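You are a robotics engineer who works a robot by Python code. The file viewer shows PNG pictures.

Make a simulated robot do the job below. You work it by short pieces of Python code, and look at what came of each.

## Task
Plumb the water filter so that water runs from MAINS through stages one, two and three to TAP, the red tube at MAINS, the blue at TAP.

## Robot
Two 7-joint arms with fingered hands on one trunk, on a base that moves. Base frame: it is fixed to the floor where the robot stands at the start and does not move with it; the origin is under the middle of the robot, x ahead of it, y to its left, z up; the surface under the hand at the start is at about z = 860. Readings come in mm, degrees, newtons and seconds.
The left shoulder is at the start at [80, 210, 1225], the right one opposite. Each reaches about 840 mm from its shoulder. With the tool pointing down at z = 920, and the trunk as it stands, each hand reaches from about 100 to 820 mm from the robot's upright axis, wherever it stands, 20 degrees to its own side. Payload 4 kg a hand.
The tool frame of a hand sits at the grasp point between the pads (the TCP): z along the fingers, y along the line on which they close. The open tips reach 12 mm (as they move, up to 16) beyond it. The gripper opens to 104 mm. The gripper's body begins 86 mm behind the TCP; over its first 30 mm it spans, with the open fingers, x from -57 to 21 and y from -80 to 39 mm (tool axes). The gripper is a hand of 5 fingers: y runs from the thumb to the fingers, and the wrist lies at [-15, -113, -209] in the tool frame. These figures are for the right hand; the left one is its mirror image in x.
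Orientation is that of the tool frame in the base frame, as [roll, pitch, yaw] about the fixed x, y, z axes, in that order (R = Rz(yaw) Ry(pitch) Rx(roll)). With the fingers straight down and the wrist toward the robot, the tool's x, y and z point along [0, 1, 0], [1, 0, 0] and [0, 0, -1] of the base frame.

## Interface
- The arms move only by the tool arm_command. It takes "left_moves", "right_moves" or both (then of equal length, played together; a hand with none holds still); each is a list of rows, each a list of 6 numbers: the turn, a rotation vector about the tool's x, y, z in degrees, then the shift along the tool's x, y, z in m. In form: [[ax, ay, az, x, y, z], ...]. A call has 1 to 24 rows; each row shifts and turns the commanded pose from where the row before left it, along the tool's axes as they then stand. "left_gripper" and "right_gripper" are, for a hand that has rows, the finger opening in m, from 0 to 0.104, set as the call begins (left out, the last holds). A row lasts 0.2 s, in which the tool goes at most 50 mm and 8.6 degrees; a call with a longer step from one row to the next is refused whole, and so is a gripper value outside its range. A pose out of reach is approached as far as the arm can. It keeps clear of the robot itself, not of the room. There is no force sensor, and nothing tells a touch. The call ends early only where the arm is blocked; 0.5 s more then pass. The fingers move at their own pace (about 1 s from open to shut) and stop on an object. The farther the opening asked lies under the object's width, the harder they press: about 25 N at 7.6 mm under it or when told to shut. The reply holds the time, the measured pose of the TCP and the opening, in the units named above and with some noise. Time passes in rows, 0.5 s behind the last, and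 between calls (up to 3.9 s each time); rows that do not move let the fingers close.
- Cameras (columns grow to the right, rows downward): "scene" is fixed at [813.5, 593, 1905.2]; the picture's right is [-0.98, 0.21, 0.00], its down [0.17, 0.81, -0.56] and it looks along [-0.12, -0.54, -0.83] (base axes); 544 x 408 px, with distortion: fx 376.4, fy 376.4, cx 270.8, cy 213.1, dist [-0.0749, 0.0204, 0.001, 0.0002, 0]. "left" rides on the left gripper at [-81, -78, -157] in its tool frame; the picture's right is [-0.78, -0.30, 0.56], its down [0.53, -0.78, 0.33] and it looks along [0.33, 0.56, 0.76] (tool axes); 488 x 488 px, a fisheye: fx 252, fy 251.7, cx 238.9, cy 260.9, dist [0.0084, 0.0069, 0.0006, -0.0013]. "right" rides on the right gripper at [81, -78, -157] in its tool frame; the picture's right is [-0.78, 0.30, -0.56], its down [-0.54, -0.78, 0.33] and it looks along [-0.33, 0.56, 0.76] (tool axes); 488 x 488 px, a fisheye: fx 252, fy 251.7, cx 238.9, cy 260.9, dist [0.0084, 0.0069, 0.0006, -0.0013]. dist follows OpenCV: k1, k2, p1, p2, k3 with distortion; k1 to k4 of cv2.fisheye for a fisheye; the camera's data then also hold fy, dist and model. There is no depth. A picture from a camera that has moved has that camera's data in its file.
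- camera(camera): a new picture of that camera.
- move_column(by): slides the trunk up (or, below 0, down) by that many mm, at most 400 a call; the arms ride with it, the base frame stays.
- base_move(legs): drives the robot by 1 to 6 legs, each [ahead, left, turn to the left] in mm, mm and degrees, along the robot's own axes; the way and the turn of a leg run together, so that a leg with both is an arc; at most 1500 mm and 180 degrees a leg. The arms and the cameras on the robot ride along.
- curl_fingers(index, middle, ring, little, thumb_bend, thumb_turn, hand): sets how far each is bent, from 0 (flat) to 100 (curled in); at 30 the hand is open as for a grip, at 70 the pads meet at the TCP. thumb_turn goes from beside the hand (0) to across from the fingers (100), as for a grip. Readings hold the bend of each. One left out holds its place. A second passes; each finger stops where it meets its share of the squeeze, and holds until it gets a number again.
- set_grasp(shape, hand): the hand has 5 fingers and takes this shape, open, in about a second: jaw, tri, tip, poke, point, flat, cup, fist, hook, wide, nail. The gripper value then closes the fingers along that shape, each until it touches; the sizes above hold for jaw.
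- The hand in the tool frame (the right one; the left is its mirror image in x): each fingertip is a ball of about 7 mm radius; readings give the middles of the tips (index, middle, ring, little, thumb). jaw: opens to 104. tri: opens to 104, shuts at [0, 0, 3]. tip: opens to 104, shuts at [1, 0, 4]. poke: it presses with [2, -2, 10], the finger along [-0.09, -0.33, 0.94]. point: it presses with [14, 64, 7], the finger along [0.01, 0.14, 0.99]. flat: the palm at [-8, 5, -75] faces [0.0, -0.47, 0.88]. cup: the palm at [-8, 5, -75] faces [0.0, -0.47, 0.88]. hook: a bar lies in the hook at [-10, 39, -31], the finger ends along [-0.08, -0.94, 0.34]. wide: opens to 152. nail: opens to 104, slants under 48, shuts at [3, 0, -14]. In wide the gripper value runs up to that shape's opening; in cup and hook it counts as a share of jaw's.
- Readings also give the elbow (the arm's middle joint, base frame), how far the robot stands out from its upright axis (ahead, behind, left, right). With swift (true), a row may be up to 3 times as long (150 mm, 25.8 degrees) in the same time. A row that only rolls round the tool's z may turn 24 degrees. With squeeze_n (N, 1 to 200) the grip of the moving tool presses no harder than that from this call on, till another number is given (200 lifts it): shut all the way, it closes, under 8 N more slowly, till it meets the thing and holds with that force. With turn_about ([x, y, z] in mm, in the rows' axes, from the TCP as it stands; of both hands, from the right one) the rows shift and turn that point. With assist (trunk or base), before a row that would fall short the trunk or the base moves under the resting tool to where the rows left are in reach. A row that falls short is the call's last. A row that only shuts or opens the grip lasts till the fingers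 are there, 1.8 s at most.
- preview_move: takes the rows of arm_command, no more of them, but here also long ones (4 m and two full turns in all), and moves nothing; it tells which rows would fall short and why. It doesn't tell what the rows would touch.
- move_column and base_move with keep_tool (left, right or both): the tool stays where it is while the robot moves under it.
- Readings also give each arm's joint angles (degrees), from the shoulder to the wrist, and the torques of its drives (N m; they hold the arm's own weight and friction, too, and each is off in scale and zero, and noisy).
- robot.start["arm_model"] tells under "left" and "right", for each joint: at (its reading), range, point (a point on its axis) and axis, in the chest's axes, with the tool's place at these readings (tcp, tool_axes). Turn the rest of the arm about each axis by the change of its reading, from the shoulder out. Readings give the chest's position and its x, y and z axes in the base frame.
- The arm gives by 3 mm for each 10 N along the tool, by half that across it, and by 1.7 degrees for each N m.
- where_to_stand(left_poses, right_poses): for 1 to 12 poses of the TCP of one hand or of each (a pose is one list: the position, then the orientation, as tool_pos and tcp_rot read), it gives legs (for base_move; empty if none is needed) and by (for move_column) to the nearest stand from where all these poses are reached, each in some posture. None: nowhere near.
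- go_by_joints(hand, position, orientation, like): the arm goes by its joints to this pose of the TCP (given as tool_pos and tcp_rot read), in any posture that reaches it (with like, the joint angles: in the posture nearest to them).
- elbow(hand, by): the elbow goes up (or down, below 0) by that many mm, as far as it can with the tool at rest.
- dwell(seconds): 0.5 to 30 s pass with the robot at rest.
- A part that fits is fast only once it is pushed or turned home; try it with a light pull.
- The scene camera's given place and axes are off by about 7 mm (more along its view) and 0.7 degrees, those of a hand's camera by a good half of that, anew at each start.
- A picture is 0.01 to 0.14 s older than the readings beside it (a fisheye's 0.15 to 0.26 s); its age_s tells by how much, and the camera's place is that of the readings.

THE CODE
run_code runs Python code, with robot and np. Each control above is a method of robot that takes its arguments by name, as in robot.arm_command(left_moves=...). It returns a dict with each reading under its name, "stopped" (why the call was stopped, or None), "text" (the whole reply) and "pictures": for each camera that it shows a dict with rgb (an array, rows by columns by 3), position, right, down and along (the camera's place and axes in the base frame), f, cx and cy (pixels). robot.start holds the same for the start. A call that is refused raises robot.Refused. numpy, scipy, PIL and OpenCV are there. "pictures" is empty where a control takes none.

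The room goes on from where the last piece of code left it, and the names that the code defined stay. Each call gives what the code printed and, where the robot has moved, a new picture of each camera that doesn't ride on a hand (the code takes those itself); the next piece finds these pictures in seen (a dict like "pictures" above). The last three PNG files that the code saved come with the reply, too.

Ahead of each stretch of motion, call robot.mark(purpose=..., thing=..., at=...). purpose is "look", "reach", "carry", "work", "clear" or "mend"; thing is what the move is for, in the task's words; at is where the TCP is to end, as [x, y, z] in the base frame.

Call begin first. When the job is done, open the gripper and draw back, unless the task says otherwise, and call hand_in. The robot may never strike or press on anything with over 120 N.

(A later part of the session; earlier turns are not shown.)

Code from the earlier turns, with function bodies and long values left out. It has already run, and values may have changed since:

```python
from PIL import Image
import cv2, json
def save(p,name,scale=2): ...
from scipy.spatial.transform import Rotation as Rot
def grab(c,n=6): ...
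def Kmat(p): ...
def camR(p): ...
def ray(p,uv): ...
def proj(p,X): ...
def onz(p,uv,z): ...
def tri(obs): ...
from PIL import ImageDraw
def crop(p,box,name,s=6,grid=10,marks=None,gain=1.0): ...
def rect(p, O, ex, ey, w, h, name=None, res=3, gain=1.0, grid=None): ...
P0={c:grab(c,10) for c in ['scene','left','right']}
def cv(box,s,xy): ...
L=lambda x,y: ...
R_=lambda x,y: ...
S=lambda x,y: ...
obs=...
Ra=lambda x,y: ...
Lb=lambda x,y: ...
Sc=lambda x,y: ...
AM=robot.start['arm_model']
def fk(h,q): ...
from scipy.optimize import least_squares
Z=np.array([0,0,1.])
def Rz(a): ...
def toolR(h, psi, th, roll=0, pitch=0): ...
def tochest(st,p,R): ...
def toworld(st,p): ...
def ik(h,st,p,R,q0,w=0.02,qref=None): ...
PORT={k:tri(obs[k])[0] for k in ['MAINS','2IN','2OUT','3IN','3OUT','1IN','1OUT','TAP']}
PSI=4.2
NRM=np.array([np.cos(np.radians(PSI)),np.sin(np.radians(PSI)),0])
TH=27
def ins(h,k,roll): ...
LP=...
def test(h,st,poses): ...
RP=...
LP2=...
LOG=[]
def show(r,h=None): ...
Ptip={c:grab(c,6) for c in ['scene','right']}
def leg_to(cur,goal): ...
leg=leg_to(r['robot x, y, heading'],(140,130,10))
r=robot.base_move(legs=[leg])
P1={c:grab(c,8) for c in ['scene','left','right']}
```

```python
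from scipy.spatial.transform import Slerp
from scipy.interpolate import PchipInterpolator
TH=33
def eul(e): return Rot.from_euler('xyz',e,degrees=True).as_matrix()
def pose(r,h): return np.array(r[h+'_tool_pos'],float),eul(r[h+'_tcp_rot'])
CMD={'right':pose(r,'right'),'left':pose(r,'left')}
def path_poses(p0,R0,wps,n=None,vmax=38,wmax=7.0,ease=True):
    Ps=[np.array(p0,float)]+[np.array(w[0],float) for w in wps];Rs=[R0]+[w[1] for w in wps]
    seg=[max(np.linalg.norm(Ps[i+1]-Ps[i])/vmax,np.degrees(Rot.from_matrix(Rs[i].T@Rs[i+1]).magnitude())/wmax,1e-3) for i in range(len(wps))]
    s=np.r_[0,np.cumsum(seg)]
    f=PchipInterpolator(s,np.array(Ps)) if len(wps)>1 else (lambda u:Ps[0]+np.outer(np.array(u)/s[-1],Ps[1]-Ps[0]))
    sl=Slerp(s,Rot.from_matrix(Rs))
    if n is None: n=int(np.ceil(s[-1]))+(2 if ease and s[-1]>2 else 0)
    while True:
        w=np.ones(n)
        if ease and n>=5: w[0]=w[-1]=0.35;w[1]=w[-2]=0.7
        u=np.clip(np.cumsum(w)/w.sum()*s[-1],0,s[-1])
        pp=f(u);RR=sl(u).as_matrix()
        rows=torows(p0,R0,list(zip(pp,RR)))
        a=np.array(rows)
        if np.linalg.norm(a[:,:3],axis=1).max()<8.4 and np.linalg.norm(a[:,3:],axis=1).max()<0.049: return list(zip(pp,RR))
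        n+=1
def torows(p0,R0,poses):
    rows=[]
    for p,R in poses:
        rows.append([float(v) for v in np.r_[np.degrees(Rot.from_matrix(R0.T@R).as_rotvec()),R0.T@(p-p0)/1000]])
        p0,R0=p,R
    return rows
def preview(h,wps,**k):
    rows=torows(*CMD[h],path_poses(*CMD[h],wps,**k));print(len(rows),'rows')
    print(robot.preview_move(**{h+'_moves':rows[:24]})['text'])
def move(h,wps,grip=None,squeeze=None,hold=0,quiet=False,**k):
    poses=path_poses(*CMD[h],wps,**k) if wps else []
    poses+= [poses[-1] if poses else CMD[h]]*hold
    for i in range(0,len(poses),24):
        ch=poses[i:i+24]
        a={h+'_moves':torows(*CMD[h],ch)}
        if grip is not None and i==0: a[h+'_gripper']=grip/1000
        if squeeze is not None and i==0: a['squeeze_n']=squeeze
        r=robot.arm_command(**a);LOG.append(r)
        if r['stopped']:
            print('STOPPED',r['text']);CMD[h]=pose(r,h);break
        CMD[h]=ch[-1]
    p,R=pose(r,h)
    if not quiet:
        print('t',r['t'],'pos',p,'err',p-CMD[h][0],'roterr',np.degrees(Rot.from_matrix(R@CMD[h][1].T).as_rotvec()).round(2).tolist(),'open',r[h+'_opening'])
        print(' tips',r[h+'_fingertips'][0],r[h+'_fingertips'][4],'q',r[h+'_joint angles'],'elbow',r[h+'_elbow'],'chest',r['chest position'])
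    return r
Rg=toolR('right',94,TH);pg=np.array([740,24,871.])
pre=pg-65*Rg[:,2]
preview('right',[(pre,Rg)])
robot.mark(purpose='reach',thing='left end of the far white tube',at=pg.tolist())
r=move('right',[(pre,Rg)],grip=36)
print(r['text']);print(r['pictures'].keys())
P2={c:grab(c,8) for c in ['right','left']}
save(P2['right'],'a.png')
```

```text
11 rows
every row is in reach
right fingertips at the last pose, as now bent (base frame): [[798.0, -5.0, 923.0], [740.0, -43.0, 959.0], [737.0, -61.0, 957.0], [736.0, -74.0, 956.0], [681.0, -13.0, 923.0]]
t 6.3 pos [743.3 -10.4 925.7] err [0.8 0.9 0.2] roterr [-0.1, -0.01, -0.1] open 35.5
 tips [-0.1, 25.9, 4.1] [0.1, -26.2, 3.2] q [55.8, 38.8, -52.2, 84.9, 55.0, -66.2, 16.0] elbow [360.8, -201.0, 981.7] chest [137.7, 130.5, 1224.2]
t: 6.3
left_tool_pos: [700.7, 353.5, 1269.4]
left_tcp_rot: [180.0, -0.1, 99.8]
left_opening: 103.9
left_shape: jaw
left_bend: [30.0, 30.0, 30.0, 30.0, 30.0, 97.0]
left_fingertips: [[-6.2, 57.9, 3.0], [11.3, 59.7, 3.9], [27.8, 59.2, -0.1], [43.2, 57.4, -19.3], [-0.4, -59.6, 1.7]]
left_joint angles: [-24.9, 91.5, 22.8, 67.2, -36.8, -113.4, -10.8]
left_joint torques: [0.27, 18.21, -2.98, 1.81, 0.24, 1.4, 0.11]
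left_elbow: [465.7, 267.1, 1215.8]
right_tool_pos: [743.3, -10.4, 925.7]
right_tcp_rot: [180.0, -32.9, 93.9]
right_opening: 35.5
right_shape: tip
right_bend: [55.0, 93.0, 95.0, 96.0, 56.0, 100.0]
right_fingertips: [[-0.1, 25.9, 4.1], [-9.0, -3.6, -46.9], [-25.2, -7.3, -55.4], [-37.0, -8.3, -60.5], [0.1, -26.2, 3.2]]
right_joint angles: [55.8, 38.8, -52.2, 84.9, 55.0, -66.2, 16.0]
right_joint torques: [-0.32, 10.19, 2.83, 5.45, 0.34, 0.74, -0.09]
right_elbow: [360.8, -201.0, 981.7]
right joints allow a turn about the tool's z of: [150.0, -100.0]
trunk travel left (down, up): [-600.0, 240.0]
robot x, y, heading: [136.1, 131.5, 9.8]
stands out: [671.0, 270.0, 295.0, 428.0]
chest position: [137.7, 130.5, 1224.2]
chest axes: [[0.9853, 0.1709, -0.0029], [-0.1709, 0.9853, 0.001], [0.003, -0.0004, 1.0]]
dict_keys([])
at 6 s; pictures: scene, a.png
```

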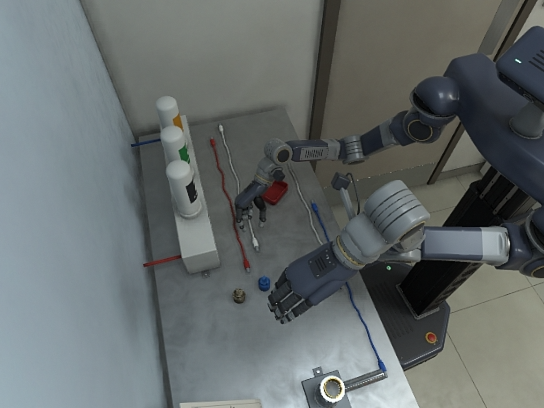

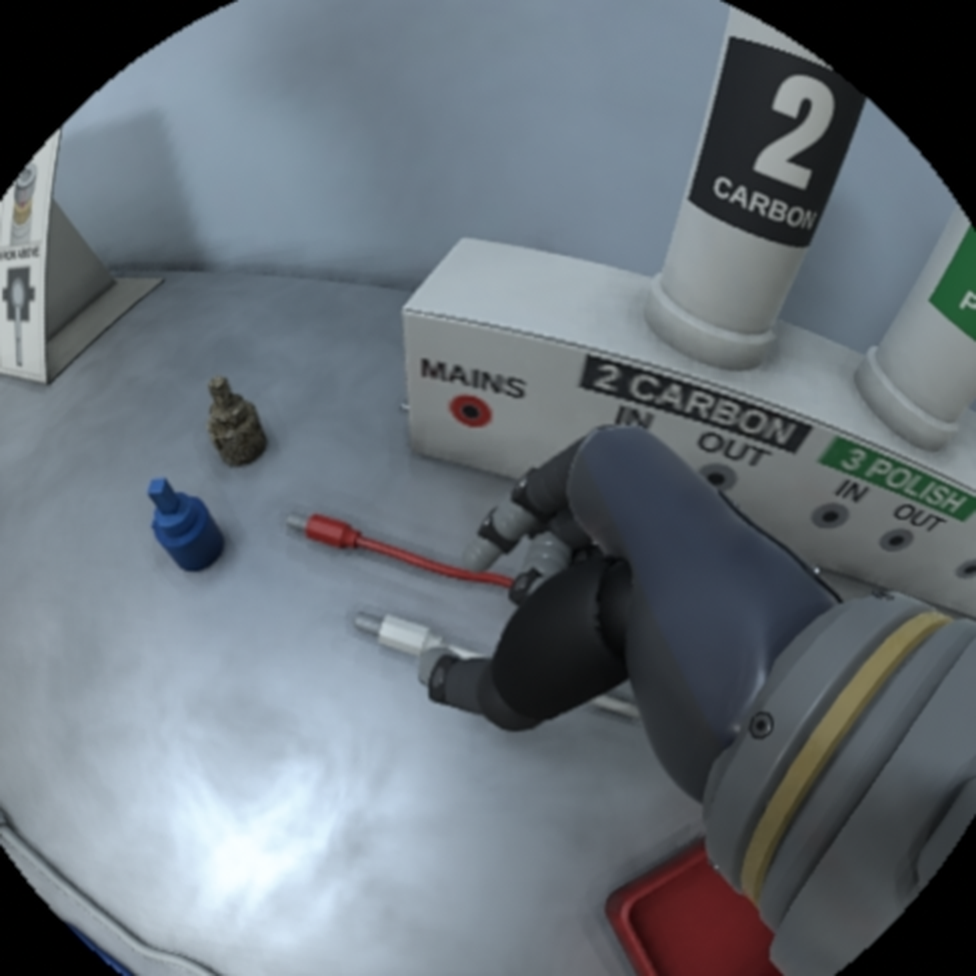

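```python
P2['right']=grab('right',16)
p=P2['right']
pr,Rr=pose(r,'right')
tips=[pr+Rr@np.array(r['right_fingertips'][i]) for i in (0,4)]
crop(p,(130,235,270,355),'a.png',10,marks=proj(p,tips))
crop(p,(195,165,275,235),'b.png',14)
crop(p,(340,205,488,305),'c.png',10)
print(Rr.T@(p['position']-pr), Rr.T@camR(p))
```

```text
[  81.1  -79.  -156.3] [[-0.8 -0.5 -0.3]
 [ 0.3 -0.8  0.6]
 [-0.6  0.3  0.8]]
at 6 s; pictures: a.png, b.png, c.png
```

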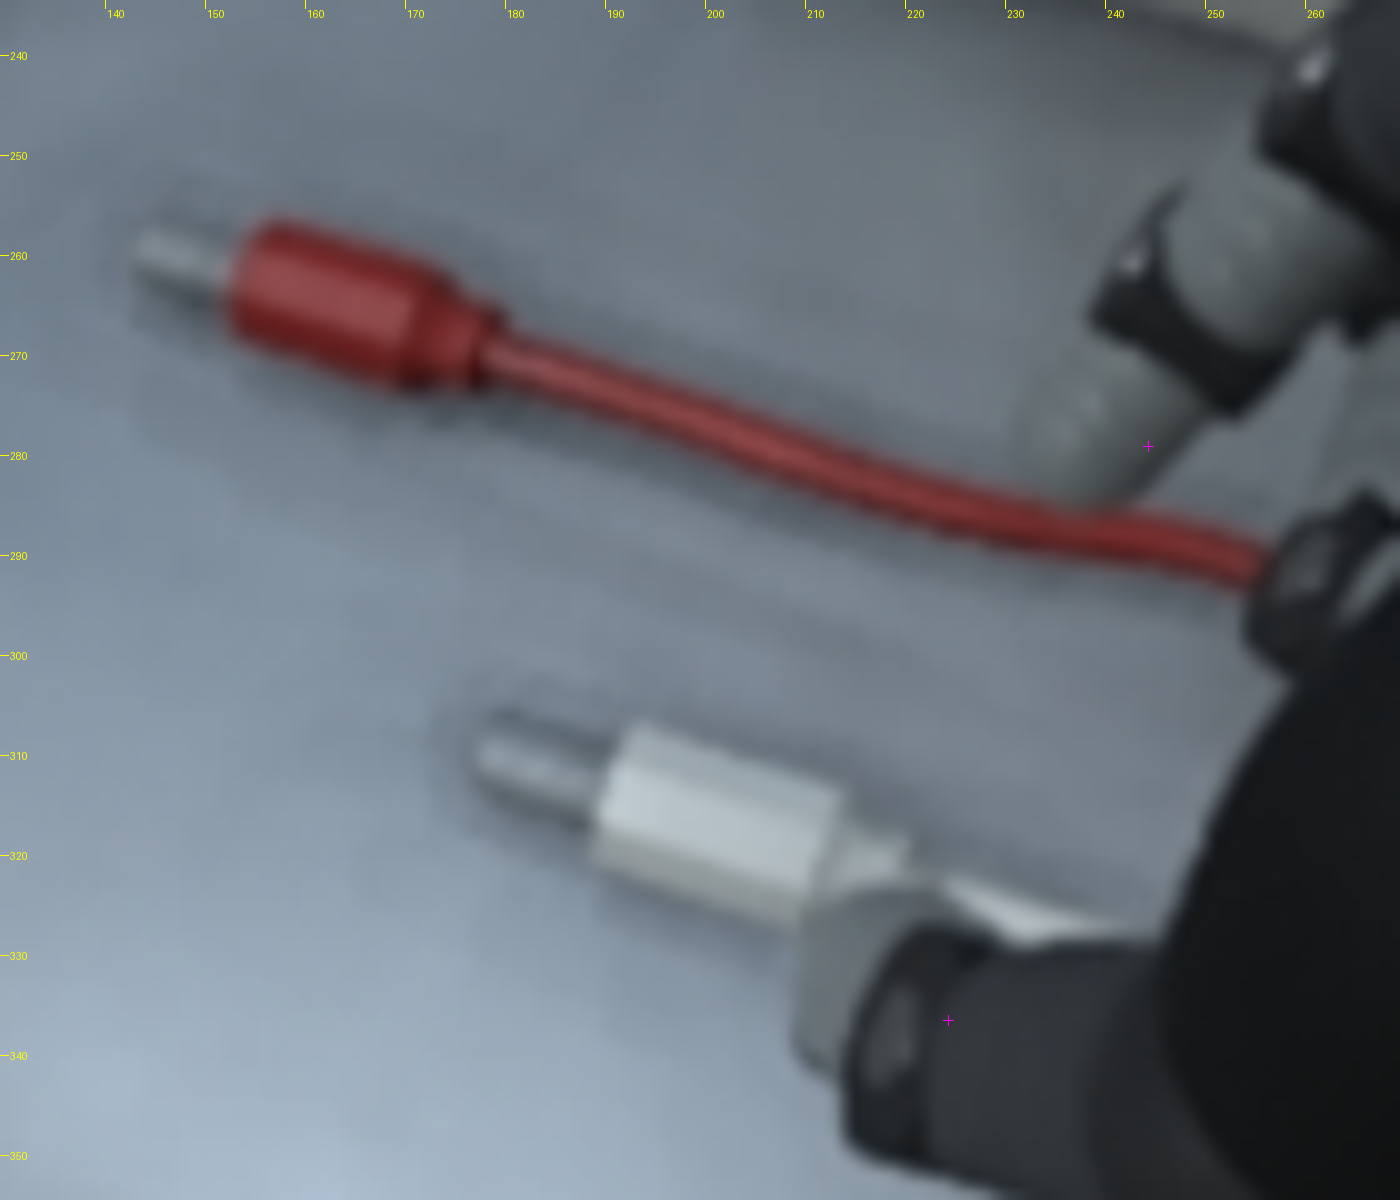

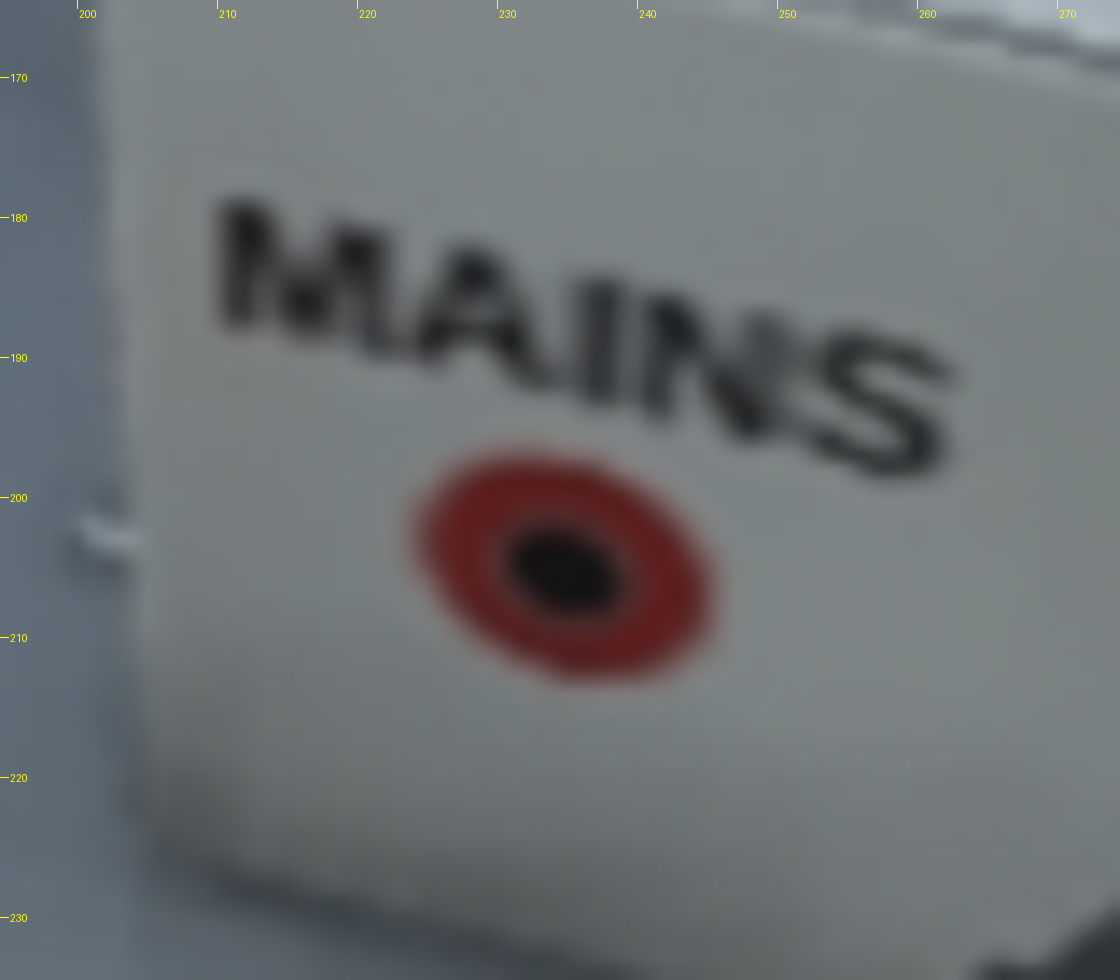

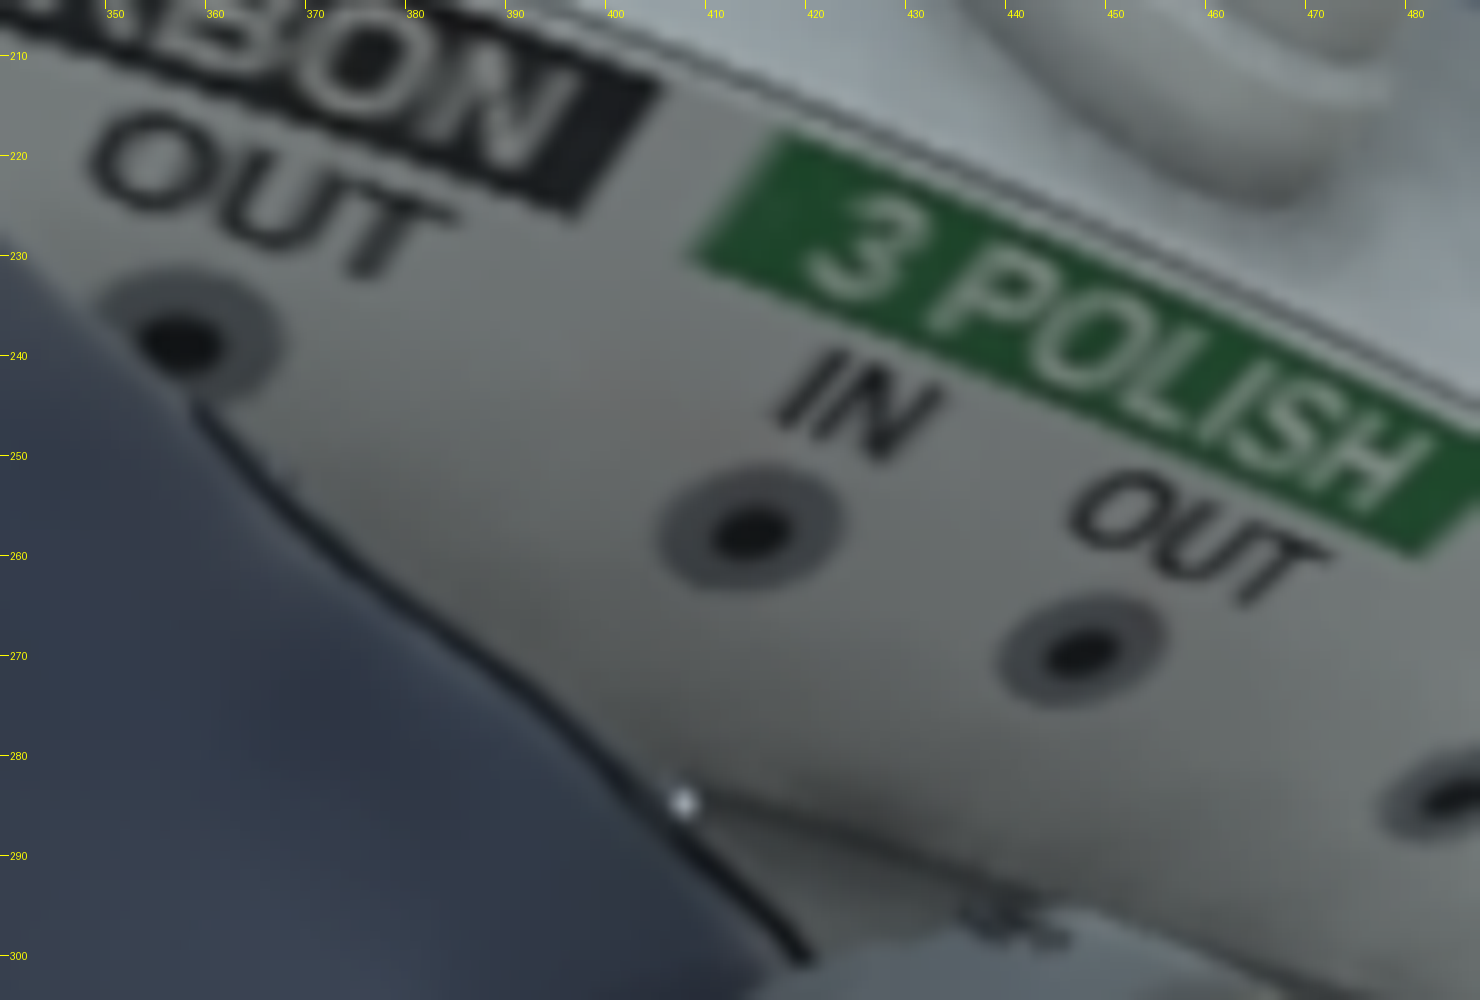

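```python
for i in range(3):
    q_=robot.camera(camera='right');print(q_['pictures']['right']['position'].tolist(),q_['pictures']['right']['along'].tolist(),q_.get('right_tool_pos'),q_.get('t'))
print(q_.keys())
DEL={c:np.zeros(6) for c in ['scene','left','right']}
def tag(P):
    for c in P: P[c]['cam']=c
for P_ in (P0,P1,P2,Ptip): tag(P_)
_grab=grab
def grab(c,n=10):
    p=_grab(c,n);p['cam']=c;return p
def C(p,d=None,e=None):
    d=DEL[p['cam']] if d is None else d
    R=camR(p);q=dict(p);pos=p['position']+R@d[:3];R=R@Rot.from_rotvec(np.radians(d[3:])).as_matrix()
    if e is not None:
        pos=pos+e[:3];R=Rot.from_rotvec(np.radians(e[3:])).as_matrix()@R
    q['position']=pos;q['right'],q['down'],q['along']=R.T
    return q
def onplane(p,uv,P,n):
    d=ray(p,uv);return p['position']+d*(((P-p['position'])@n)/(d@n))
ALONG=np.array([-NRM[1],NRM[0],0])
def portfit(p,X0,rad=13.0,ret=False):
    # centroid of the dark disc on the panel plane
    X=np.array(X0,float);res=3
    g=np.arange(-16,16.01,1/res);U,V=np.meshgrid(g,g);rr=np.hypot(U,V)
    gray=p['rgb'].astype(np.float32)@np.array([.3,.5,.2],np.float32)
    for it in range(25):
        G=X+U[...,None]*(-ALONG)+V[...,None]*(-Z)
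        uv=proj(p,G.reshape(-1,3)).reshape(*U.shape,2).astype(np.float32)
        I=cv2.remap(gray,uv[...,0],uv[...,1],cv2.INTER_CUBIC)
        m=rr<(9 if it>8 else rad)
        thr=np.percentile(I[(rr>7)&(rr<9.5)],30) if it>8 else np.percentile(I[rr<16],75)
        w=np.clip(thr-I-(2 if it>8 else 0),0,None)*m
        X=X+(w*U).sum()/w.sum()*(-ALONG)+(w*V).sum()/w.sum()*(-Z)
    return (proj(p,X),I) if ret else proj(p,X)
OBS=[]  # (view,name,uv,sigma)
def addports(p,names,guess=None,sig=0.25):
    ims=[]
    for k in names:
        pc=C(p)
        X0=PORT[k] if guess is None or k not in guess else onplane(pc,guess[k],PORT[k],NRM)
        uv,I=portfit(pc,X0,ret=True);OBS.append((p,k,uv,sig));ims.append(I)
        print(k,uv.round(2).tolist(),(uv-proj(pc,PORT[k])).round(2).tolist())
    return np.hstack(ims)
NAMES=['MAINS','2IN','2OUT','3IN','3OUT','1IN','1OUT','TAP']
ims=[addports(P0['left'],NAMES),addports(P0['right'],NAMES),addports(P1['right'],NAMES[:5]),addports(P1['left'],NAMES[:2]),
addports(P2['right'],['MAINS','3IN','3OUT'],{'MAINS':(234.7,205),'3IN':(414,257),'3OUT':(447.5,269.5)})]
W=max(i.shape[1] for i in ims)
Image.fromarray(np.clip(np.vstack([np.pad(i,((0,0),(0,W-i.shape[1]))) for i in ims])*1.6,0,255).astype(np.uint8)).save('a.png')
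crop(P1['right'],(50,160,200,290),'b.png',9)
crop(P1['left'],(380,135,488,305),'c.png',8)
```

```text
[665.6, -32.6, 1101.0] [0.5454, 0.1693, -0.8209] None None
[665.6, -32.6, 1101.0] [0.5454, 0.1693, -0.8209] None None
[665.6, -32.6, 1101.0] [0.5454, 0.1693, -0.8209] None None
dict_keys(['stopped', 'text', 'taken', 'pictures'])
MAINS [316.83, 219.71] [0.18, 0.11]
2IN [344.27, 197.91] [0.19, -0.04]
2OUT [361.25, 184.35] [0.22, -0.08]
3IN [384.03, 165.96] [0.28, -0.18]
3OUT [398.96, 153.77] [0.05, -0.16]
1IN [418.43, 137.85] [0.13, -0.28]
1OUT [430.93, 127.36] [0.09, -0.58]
TAP [448.48, 112.76] [-0.03, -0.54]
MAINS [98.53, 125.51] [0.25, 0.14]
2IN [124.29, 140.59] [0.06, 0.25]
2OUT [141.59, 150.87] [0.01, 0.27]
3IN [166.32, 166.05] [-0.26, 0.4]
3OUT [183.98, 177.07] [-0.4, 0.39]
1IN [208.56, 192.81] [-0.32, 0.57]
1OUT [225.29, 203.76] [-0.37, 0.44]
TAP [250.06, 220.26] [-0.46, 0.45]
MAINS [140.72, 220.13] [0.03, 0.83]
2IN [170.96, 244.38] [-0.27, 0.77]
2OUT [190.46, 259.8] [-0.44, 0.85]
3IN [217.15, 280.4] [-0.84, 0.68]
3OUT [235.13, 294.02] [-1.15, 0.38]
MAINS [444.92, 208.2] [0.2, -0.36]
2IN [472.56, 190.76] [0.05, -0.44]
MAINS [234.77, 205.4] [-0.11, 0.9]
3IN [414.68, 257.95] [-1.67, 1.21]
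3OUT [447.75, 269.95] [-2.39, 1.11]
at 6 s; pictures: a.png, b.png, c.png
```

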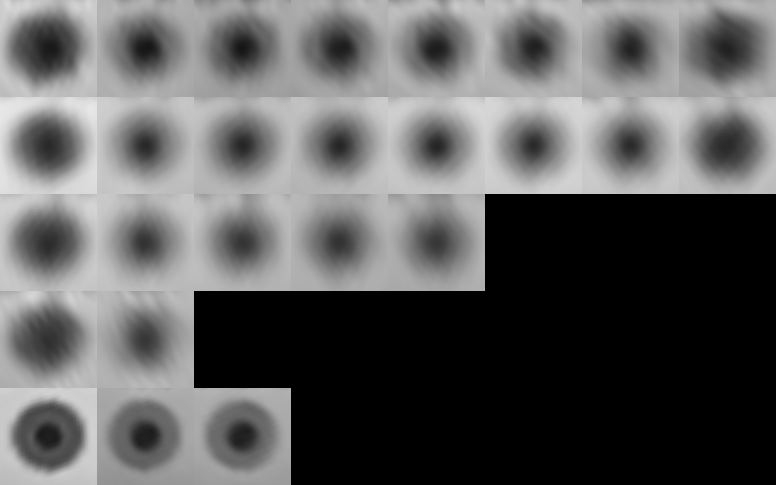

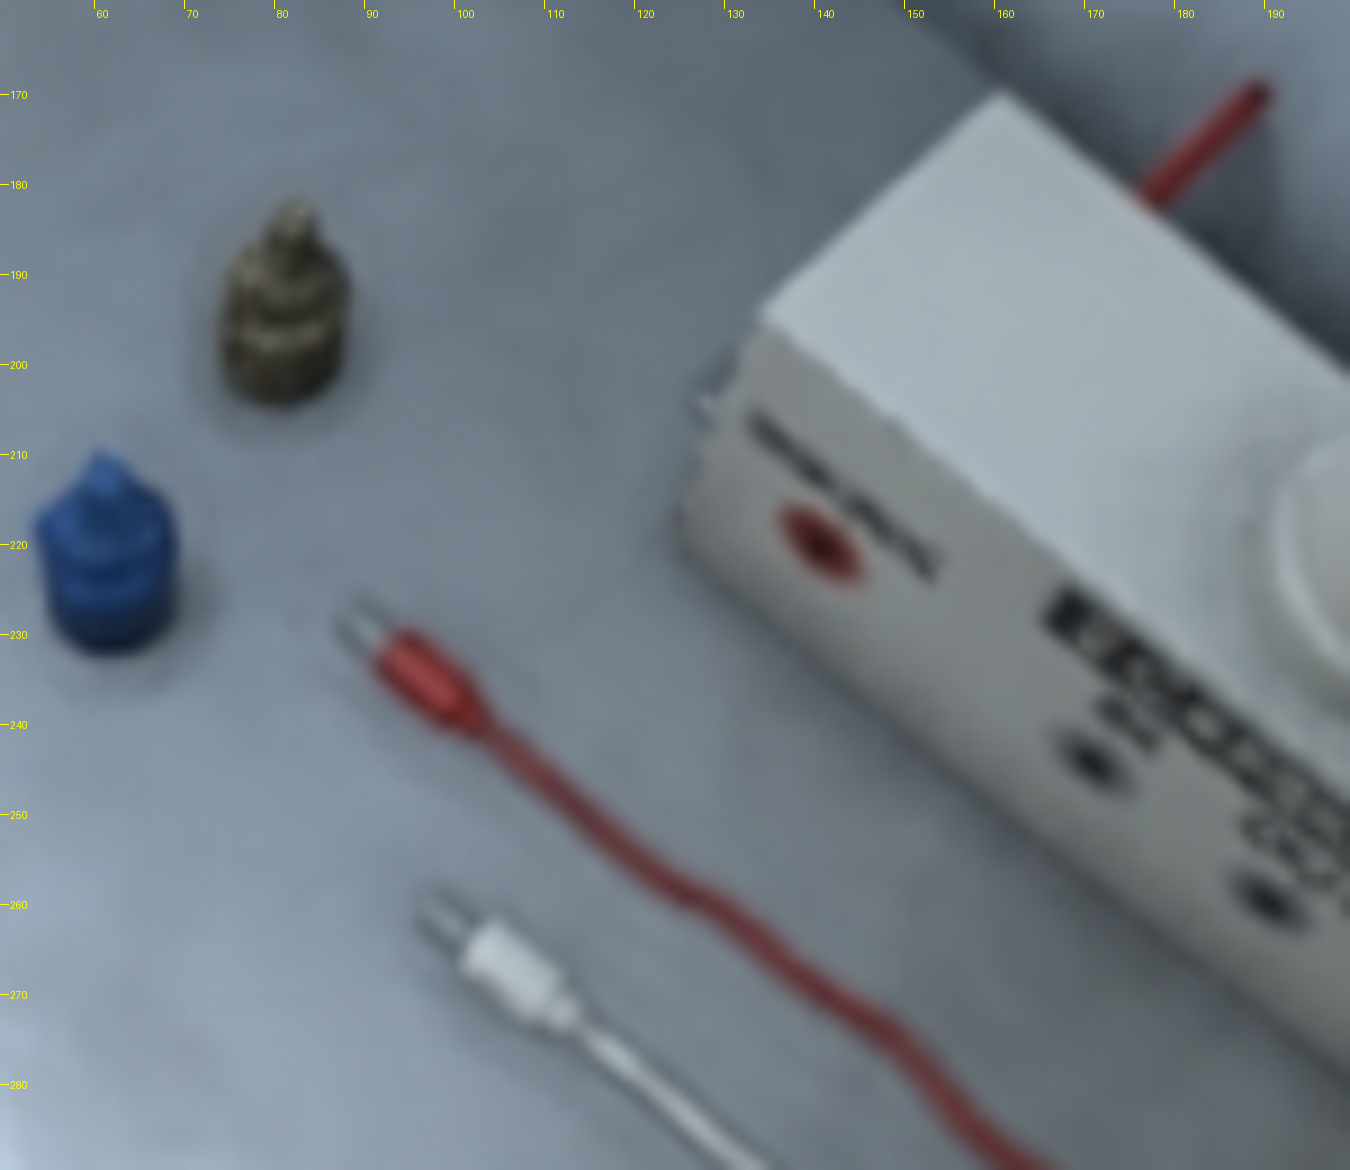

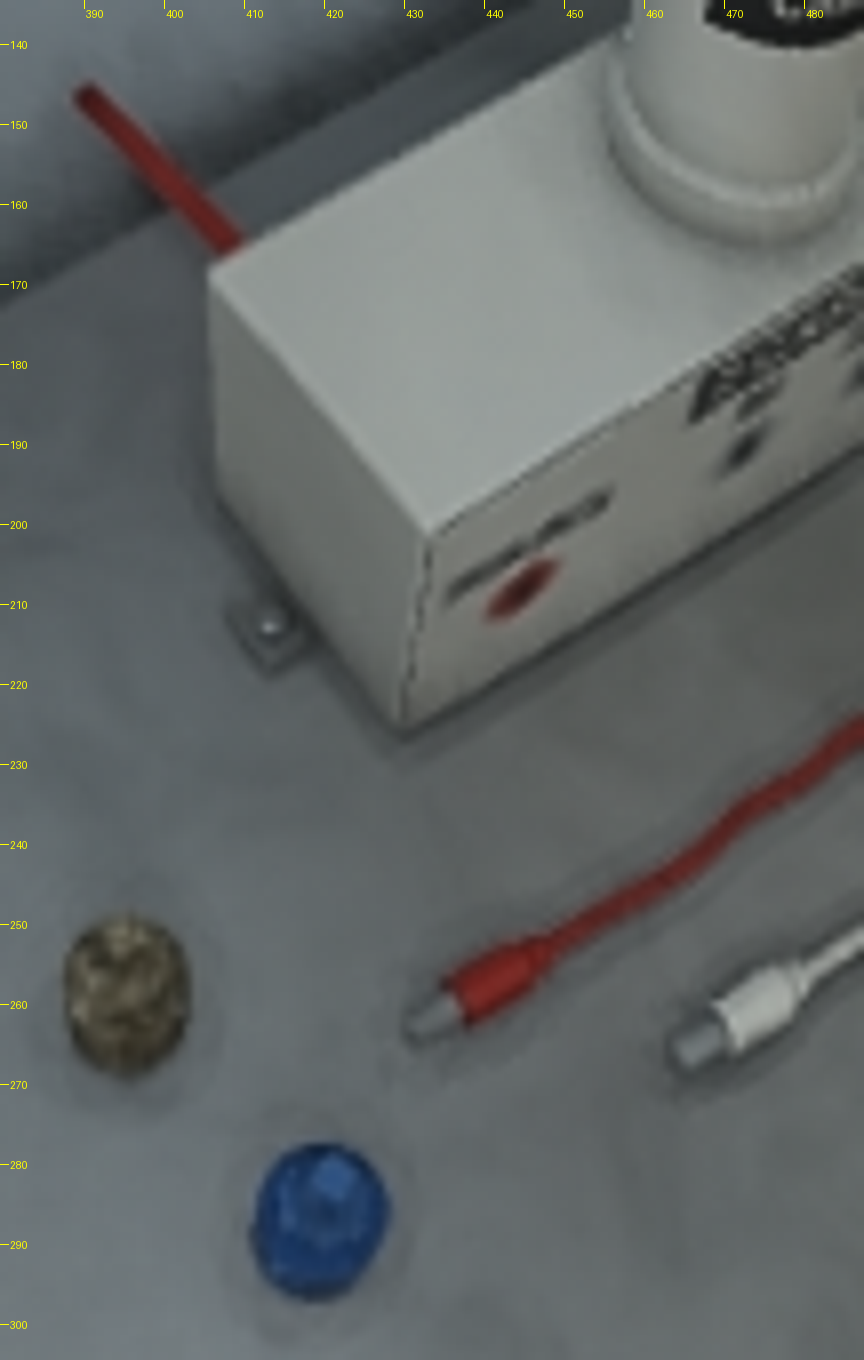

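```python
def add(p,box,s,d,sig=0.5):
    for k,xy in d.items(): OBS.append((p,k,np.array(cv(box,s,xy)),sig))
add(P0['left'],(265,70),6,{'cTLf':(181,890),'cTLb':(65,745),'cBLf':(275,1003),'cTRf':(1143,123),'cTRb':(977,42),'redL':(327,1166),'redR':(1198,434),'w1L':(514,1152),'pipeR':(64,622)})
add(P0['right'],(40,80),6,{'cTLf':(311,135),'cTLb':(442,44),'cBLf':(273,316),'cTRf':(1403,823),'cTRb':(1435,695),'redL':(136,376),'redR':(1133,972),'w1L':(181,502),'w1R':(1221,1117),'pipeR':(604,85)})
add(P0['scene'],(120,80),5,{'cTLf':(478,845),'cTLb':(311,893),'cBLf':(500,935),'cTRf':(329,176),'redL':(633,921),'redR':(462,310),'w1L':(677,812),'w1R':(504,238),'pipeR':(119,928)})
add(P1['right'],(50,160),9,{'cTLf':(758,316),'cTLb':(1000,88),'redL':(425,682),'w1L':(512,972),'pipeR':(1262,90)})
add(P1['left'],(380,135),8,{'cTLf':(431,537),'cTLb':(208,268),'cBLf':(402,733),'redL':(490,982),'w1L':(755,1007),'pipeR':(83,93)})
add(P2['right'],(130,235),10,{'redL':(342,305),'w1L':(719,826)})
add(P2['right'],(0,0),2,{'cTLf':(402,310),'cTLb':(463,237)},0.8)
add(P2['right'],(195,165),14,{'cBLf':(150,850)},0.8)
TIPOBS=[('right',P2['right'],tips[0],np.array([239.5,277.5]),1.2),('right',P2['right'],tips[1],np.array([219,333.]),1.5)]
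PAR={'panel':np.array([861,38,911,4.2,86.5,55.5,78.]),'pts':{}}
def panelpts(v):
    al=np.array([np.sin(np.radians(v[3])),-np.cos(np.radians(v[3])),0]);a,b,c=v[4:7]
    s=np.cumsum([0,a,b,c,b,c,b,a])
    return {k:v[:3]+al*si for k,si in zip(NAMES,s)}
def bundle(verbose=True,sp=0.4,sr=0.06):
    global PORT,PSI,NRM,ALONG
    views=[];
    for o in OBS:
        if not any(o[0] is v for v in views): views.append(o[0])
    free=sorted({o[1] for o in OBS if o[1] not in NAMES})
    for k in free:
        if k not in PAR['pts']: PAR['pts'][k]=tri([(C(o[0]),o[2]) for o in OBS if o[1]==k])[0]
    cams=['scene','left','right']
    x0=np.r_[np.concatenate([DEL[c] for c in cams]),PAR['panel'],np.concatenate([PAR['pts'][k] for k in free]),np.concatenate([v.get('e',np.zeros(6)) for v in views])]
    grp=[[o for o in OBS if o[0] is v] for v in views]
    def unpack(x):
        d={c:x[6*i:6*i+6] for i,c in enumerate(cams)};pts=panelpts(x[18:25])
        for i,k in enumerate(free): pts[k]=x[25+3*i:28+3*i]
        return d,pts,x[25+3*len(free):].reshape(-1,6)
    def res(x):
        d,pts,E=unpack(x);out=[]
        for v,g,e in zip(views,grp,E):
            pc=C(v,d[v['cam']],e)
            out.append(((proj(pc,np.array([pts[o[1]] for o in g]))-np.array([o[2] for o in g]))/np.array([o[3] for o in g])[:,None]).ravel())
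        for c,p,X,uv,sg in TIPOBS: out.append((proj(C(p,d[c]),X)-uv)/sg)
        for c in cams:
            k=1 if c=='scene' else 0.55
            out.append(d[c]/(k*np.array([4.5,4.5,8,.5,.5,.5])))
        for v,e in zip(views,E): out.append(e/np.array([sp]*3+[sr]*3)*(10 if v['cam']=='scene' else 1))
        return np.concatenate(out)
    s=least_squares(res,x0,method='lm')
    d,pts,E=unpack(s.x);cov=np.linalg.inv(s.jac.T@s.jac);sd=np.sqrt(np.diag(cov))
    for c in cams: DEL[c]=d[c].copy()
    PAR['panel']=s.x[18:25].copy()
    for k in free: PAR['pts'][k]=pts[k].copy()
    for v,e in zip(views,E): v['e']=e.copy()
    PORT=panelpts(PAR['panel']);PSI=PAR['panel'][3];NRM=np.array([np.cos(np.radians(PSI)),np.sin(np.radians(PSI)),0]);ALONG=np.array([-NRM[1],NRM[0],0])
    if verbose:
        print('cost',2*s.cost,'n',len(s.fun)-len(x0))
        for i,c in enumerate(cams): print(c,DEL[c].round(2).tolist(),sd[6*i:6*i+6].round(2).tolist())
        print('panel',PAR['panel'].round(2).tolist(),sd[18:25].round(2).tolist())
        if verbose>1:
            for i,k in enumerate(free): print(k,pts[k],sd[25+3*i:28+3*i])
        for v,g,e in zip(views,grp,E):
            pc=C(v,None,e);rr=proj(pc,np.array([pts[o[1]] for o in g]))-np.array([o[2] for o in g])
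            if verbose>1 or v is views[-1]: print(v['cam'],v['position'],e.round(2).tolist(),'rms',np.sqrt((rr**2).mean()).round(2),'worst',g[np.argmax(np.abs(rr).max(1))][1],np.abs(rr).max().round(2))
bundle(2)
print([ (proj(C(p),X)-uv) for c,p,X,uv,sg in TIPOBS])
```

```text
cost 39.23870911462091 n 107
scene [1.77, 0.01, -1.2, -0.2, -0.02, -0.15] [3.85, 3.7, 4.34, 0.18, 0.2, 0.23]
left [2.14, -1.84, 1.66, 0.12, 0.16, 0.26] [1.56, 1.61, 2.18, 0.16, 0.16, 0.13]
right [3.18, 0.61, -3.11, -0.18, 0.1, -0.07] [0.77, 0.87, 1.92, 0.13, 0.12, 0.1]
panel [860.36, 34.14, 910.81, 4.32, 86.67, 55.73, 78.68] [1.52, 0.94, 2.16, 0.14, 0.4, 0.31, 0.4]
cBLf [859.9  73.1 861.2] [1.7 1.2 2.5]
cTLb [955.8  80.8 969.5] [1.8 1.1 2.1]
cTLf [859.1  72.8 968.8] [1.6 1.  2.1]
cTRb [ 998.7 -493.9  969.7] [4.4 3.2 4. ]
cTRf [ 898.6 -494.3  974.6] [2.9 2.4 3.2]
pipeR [1078.6   51.1  910.8] [2.4 1.4 2.6]
redL [780.2  87.3 869.8] [1.5 1.1 2.4]
redR [ 820.1 -441.2  871.9] [2.5 2.3 3.6]
w1L [740.4  20.6 872.1] [1.4 1.  2.6]
w1R [ 778.1 -506.8  876. ] [3.  2.7 4.3]
left [ 516.5   42.7 1425.8] [0.15, -0.0, -0.06, 0.01, -0.02, 0.01] rms 0.25 worst w1L 0.76
right [ 406.6 -258.1 1392.9] [-0.12, -0.15, -0.13, -0.03, 0.04, -0.02] rms 0.17 worst cBLf 0.47
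right [ 580.3  -53.8 1391.8] [0.1, 0.18, 0.12, 0.02, -0.03, 0.03] rms 0.14 worst redL 0.33
left [ 637.8  261.8 1424.7] [-0.11, -0.08, 0.04, -0.02, 0.02, -0.03] rms 0.25 worst cBLf 0.74
right [ 665.6  -32.6 1101. ] [-0.01, 0.05, 0.03, 0.02, 0.0, -0.0] rms 0.19 worst cTLb 0.41
scene [ 813.5  593.  1905.2] [-0.0, 0.0, 0.0, 0.0, 0.0, 0.0] rms 0.31 worst cBLf 0.75
[array([ 0.5, -0.1]), array([0.8, 0.7])]
at 6 s; pictures: none, as the robot has not moved
```

```python
def CC(p): return C(p,None,p.get('e'))
DIM=dict(Lb=24.,Db=16.,Ls=14.,Ds=9.5,Lc=7.,Dc=12.)
def axis_of(psi,pitch=0): return np.array([np.cos(np.radians(psi))*np.cos(np.radians(pitch)),np.sin(np.radians(psi))*np.cos(np.radians(pitch)),np.sin(np.radians(pitch))])
def circ(c,a,rad,n=32):
    u=np.cross(a,Z);u/=np.linalg.norm(u);v=np.cross(a,u);t=np.linspace(0,2*np.pi,n,endpoint=False)
    return c+rad*(np.outer(np.cos(t),u)+np.outer(np.sin(t),v))
def plug_polys(pc,c,a,D=None):
    D=D or DIM;out=[]
    for s0,s1,d in [(-D['Lb']/2,D['Lb']/2,D['Db']),(D['Lb']/2,D['Lb']/2+D['Ls'],D['Ds']),(-D['Lb']/2-D['Lc'],-D['Lb']/2,D['Dc'])]:
        uv=proj(pc,np.r_[circ(c+a*s0,a,d/2),circ(c+a*s1,a,d/2)]).astype(np.float32)
        out.append(cv2.convexHull(uv).reshape(-1,2))
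    return out
def overlay(p,ctr,half,name,polys=(),marks=(),s=None,gain=1.0,both=True):
    x0,y0=int(round(ctr[0]))-half,int(round(ctr[1]))-half;s=s or max(1,int(800/(2*half)))
    im=Image.fromarray(np.clip(p['rgb']*float(gain),0,255).astype(np.uint8)).crop((x0,y0,x0+2*half,y0+2*half)).resize((2*half*s,2*half*s),Image.BICUBIC)
    raw=im.copy();d=ImageDraw.Draw(im)
    T=lambda uv:((uv[0]-x0+.5)*s,(uv[1]-y0+.5)*s)
    for pl in polys: d.line([T(q) for q in list(pl)+[pl[0]]],fill=(255,255,0))
    for m in marks:
        X,Y=T(m);d.line([(X-6,Y),(X+6,Y)],fill=(255,0,255));d.line([(X,Y-6),(X,Y+6)],fill=(255,0,255))
    for I in (im,raw):
        d=ImageDraw.Draw(I)
        for x in range((x0//10+1)*10,x0+2*half,10): X=(x-x0+.5)*s;d.line([(X,0),(X,8)],fill=(255,255,0));d.text((X+2,8),str(x),fill=(255,255,0))
        for y in range((y0//10+1)*10,y0+2*half,10): Y=(y-y0+.5)*s;d.line([(0,Y),(8,Y)],fill=(255,255,0));d.text((10,Y-5),str(y),fill=(255,255,0))
    if both:
        o=Image.new('RGB',(2*im.width,im.height));o.paste(raw,(0,0));o.paste(im,(im.width,0));im=o
    im.save(name);return (x0,y0),s
pc=CC(P2['right'])
cw=onz(pc,cv((130,235),10,(719,826)),869);cr=onz(pc,cv((130,235),10,(342,305)),869);print(cw,cr)
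print(onz(pc,cv((130,235),10,(475,752)),869),onz(pc,cv((130,235),10,(132,248)),869))
overlay(pc,proj(pc,cw),33,'a.png',plug_polys(pc,cw,axis_of(94)))
overlay(pc,proj(pc,cr),28,'b.png',plug_polys(pc,cr,axis_of(94)))
```

```text
[741.6  21.1 869. ] [780.8  87.6 869. ]
[738.8  47.4 869. ] [777.6 115.4 869. ]
at 6 s; pictures: a.png, b.png
```

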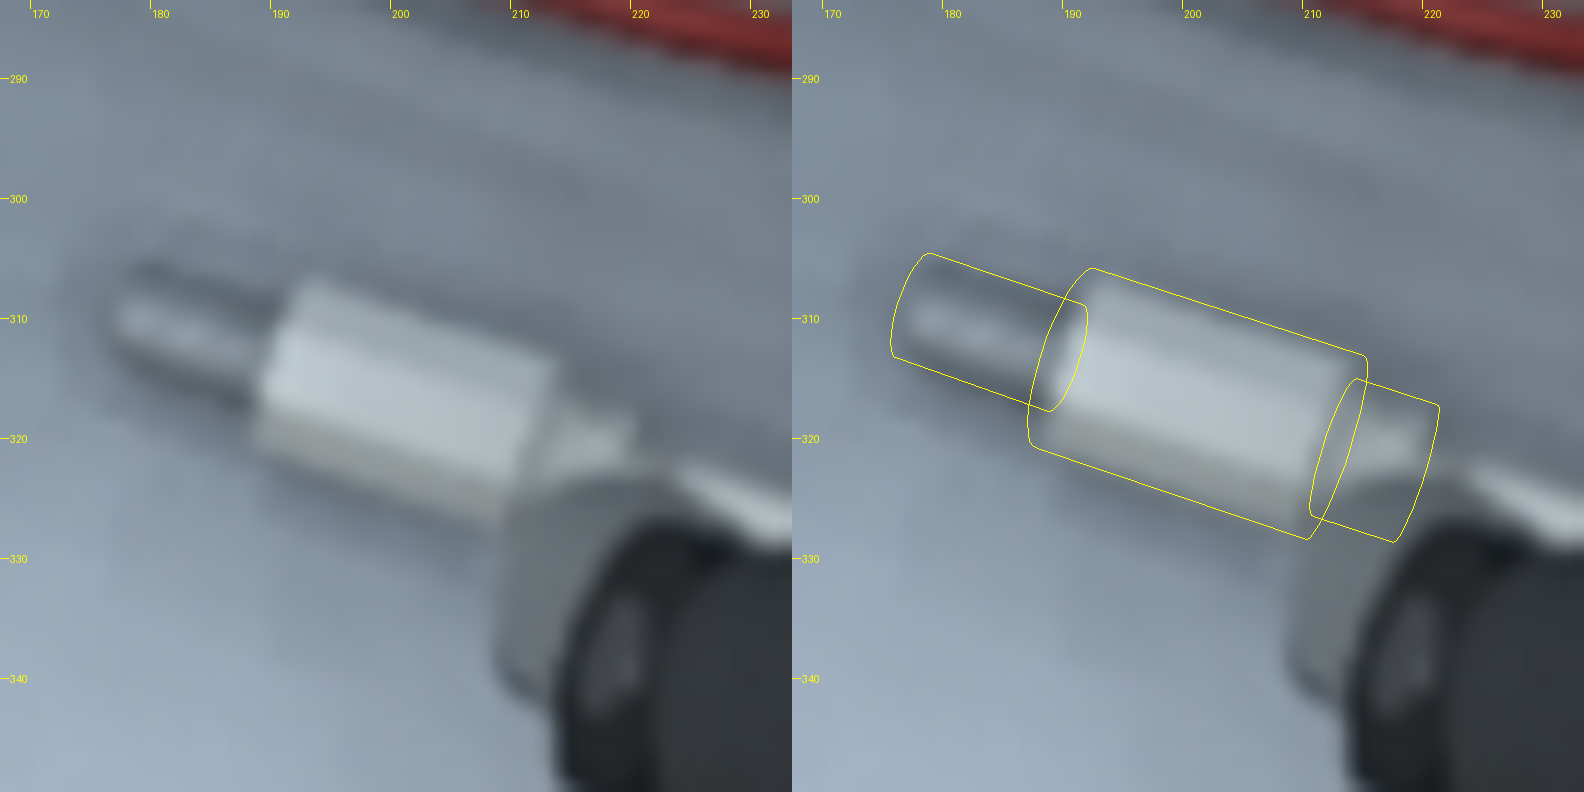

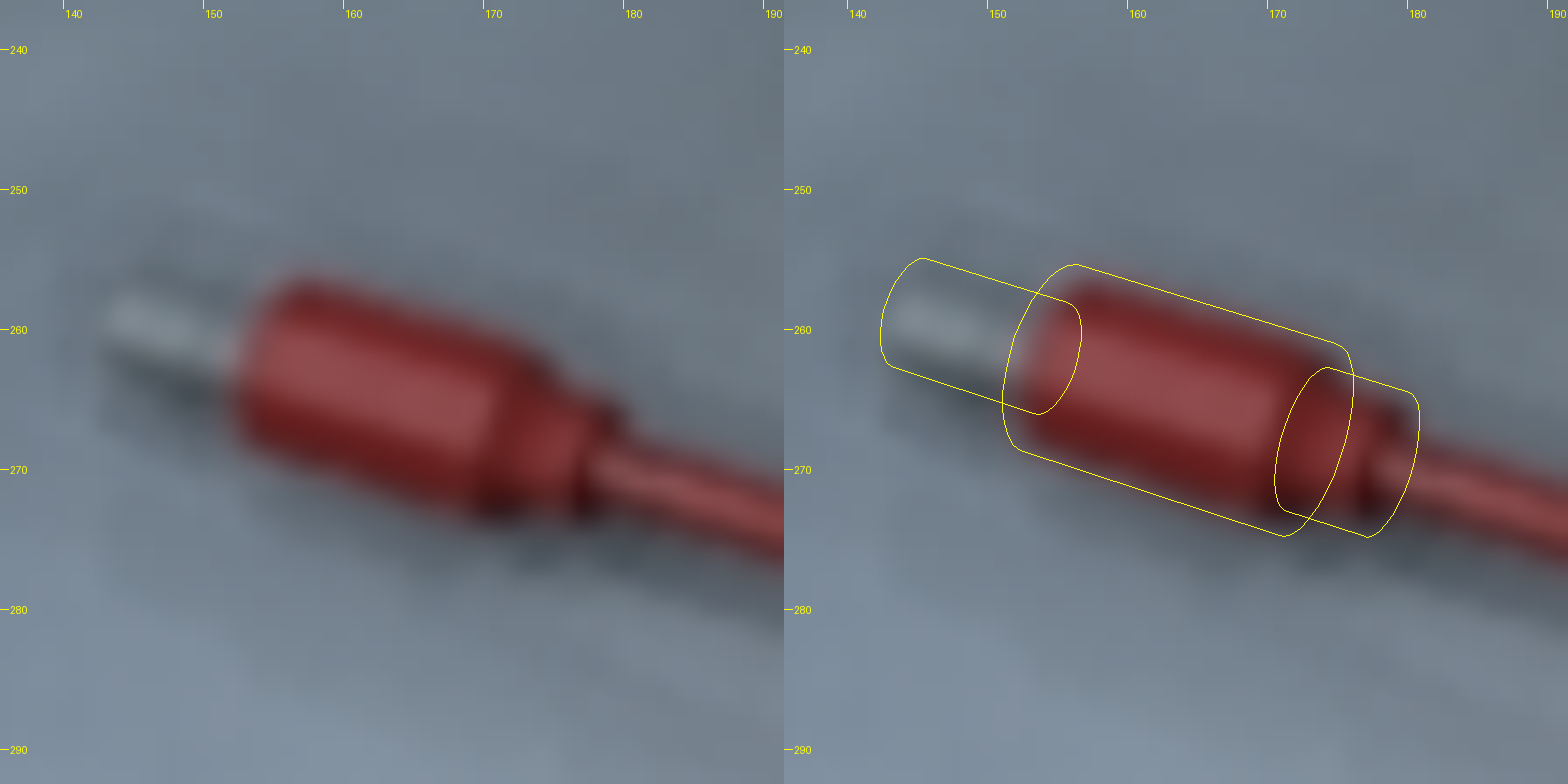

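```python
DIM=dict(Lb=22.,Db=14.6,Ls=15.,Ds=9.,Lc=7.,Dc=10.)
a=axis_of(94.5);Rg=toolR('right',94.5,TH)
off=pose(r,'right')[0]-CMD['right'][0]
tm=np.array([741.6,21.1,870.5])-1*a
pg=tm-Rg@np.array([0,0,3.7])
r=move('right',[(pg-off*[1,1,0],Rg)],vmax=20)
print(r['right_joint torques'])
P3={'right':grab('right',16)};p=P3['right'];pc=C(p)
pr,Rr=pose(r,'right');tips=[pr+Rr@np.array(r['right_fingertips'][i]) for i in (0,4)];print(tips)
overlay(pc,proj(pc,cw),45,'a.png',plug_polys(pc,cw,a),proj(pc,tips))
save(p,'b.png')
```

```text
t 7.7 pos [740.8  18.  872.9] err [-0.2  0.8 -0.7] roterr [-0.12, 0.24, -0.04] open 35.5
 tips [-0.1, 25.9, 4.1] [0.1, -26.2, 3.2] q [54.0, 33.8, -55.4, 81.3, 52.2, -58.9, 13.8] elbow [352.1, -185.4, 969.9] chest [139.7, 129.8, 1225.6]
[-0.51, 9.75, 2.58, 5.77, 0.34, 0.79, -0.13]
[array([766.4,  22.2, 869.3]), array([714.5,  17.8, 870.4])]
at 8 s; pictures: scene, a.png, b.png
```

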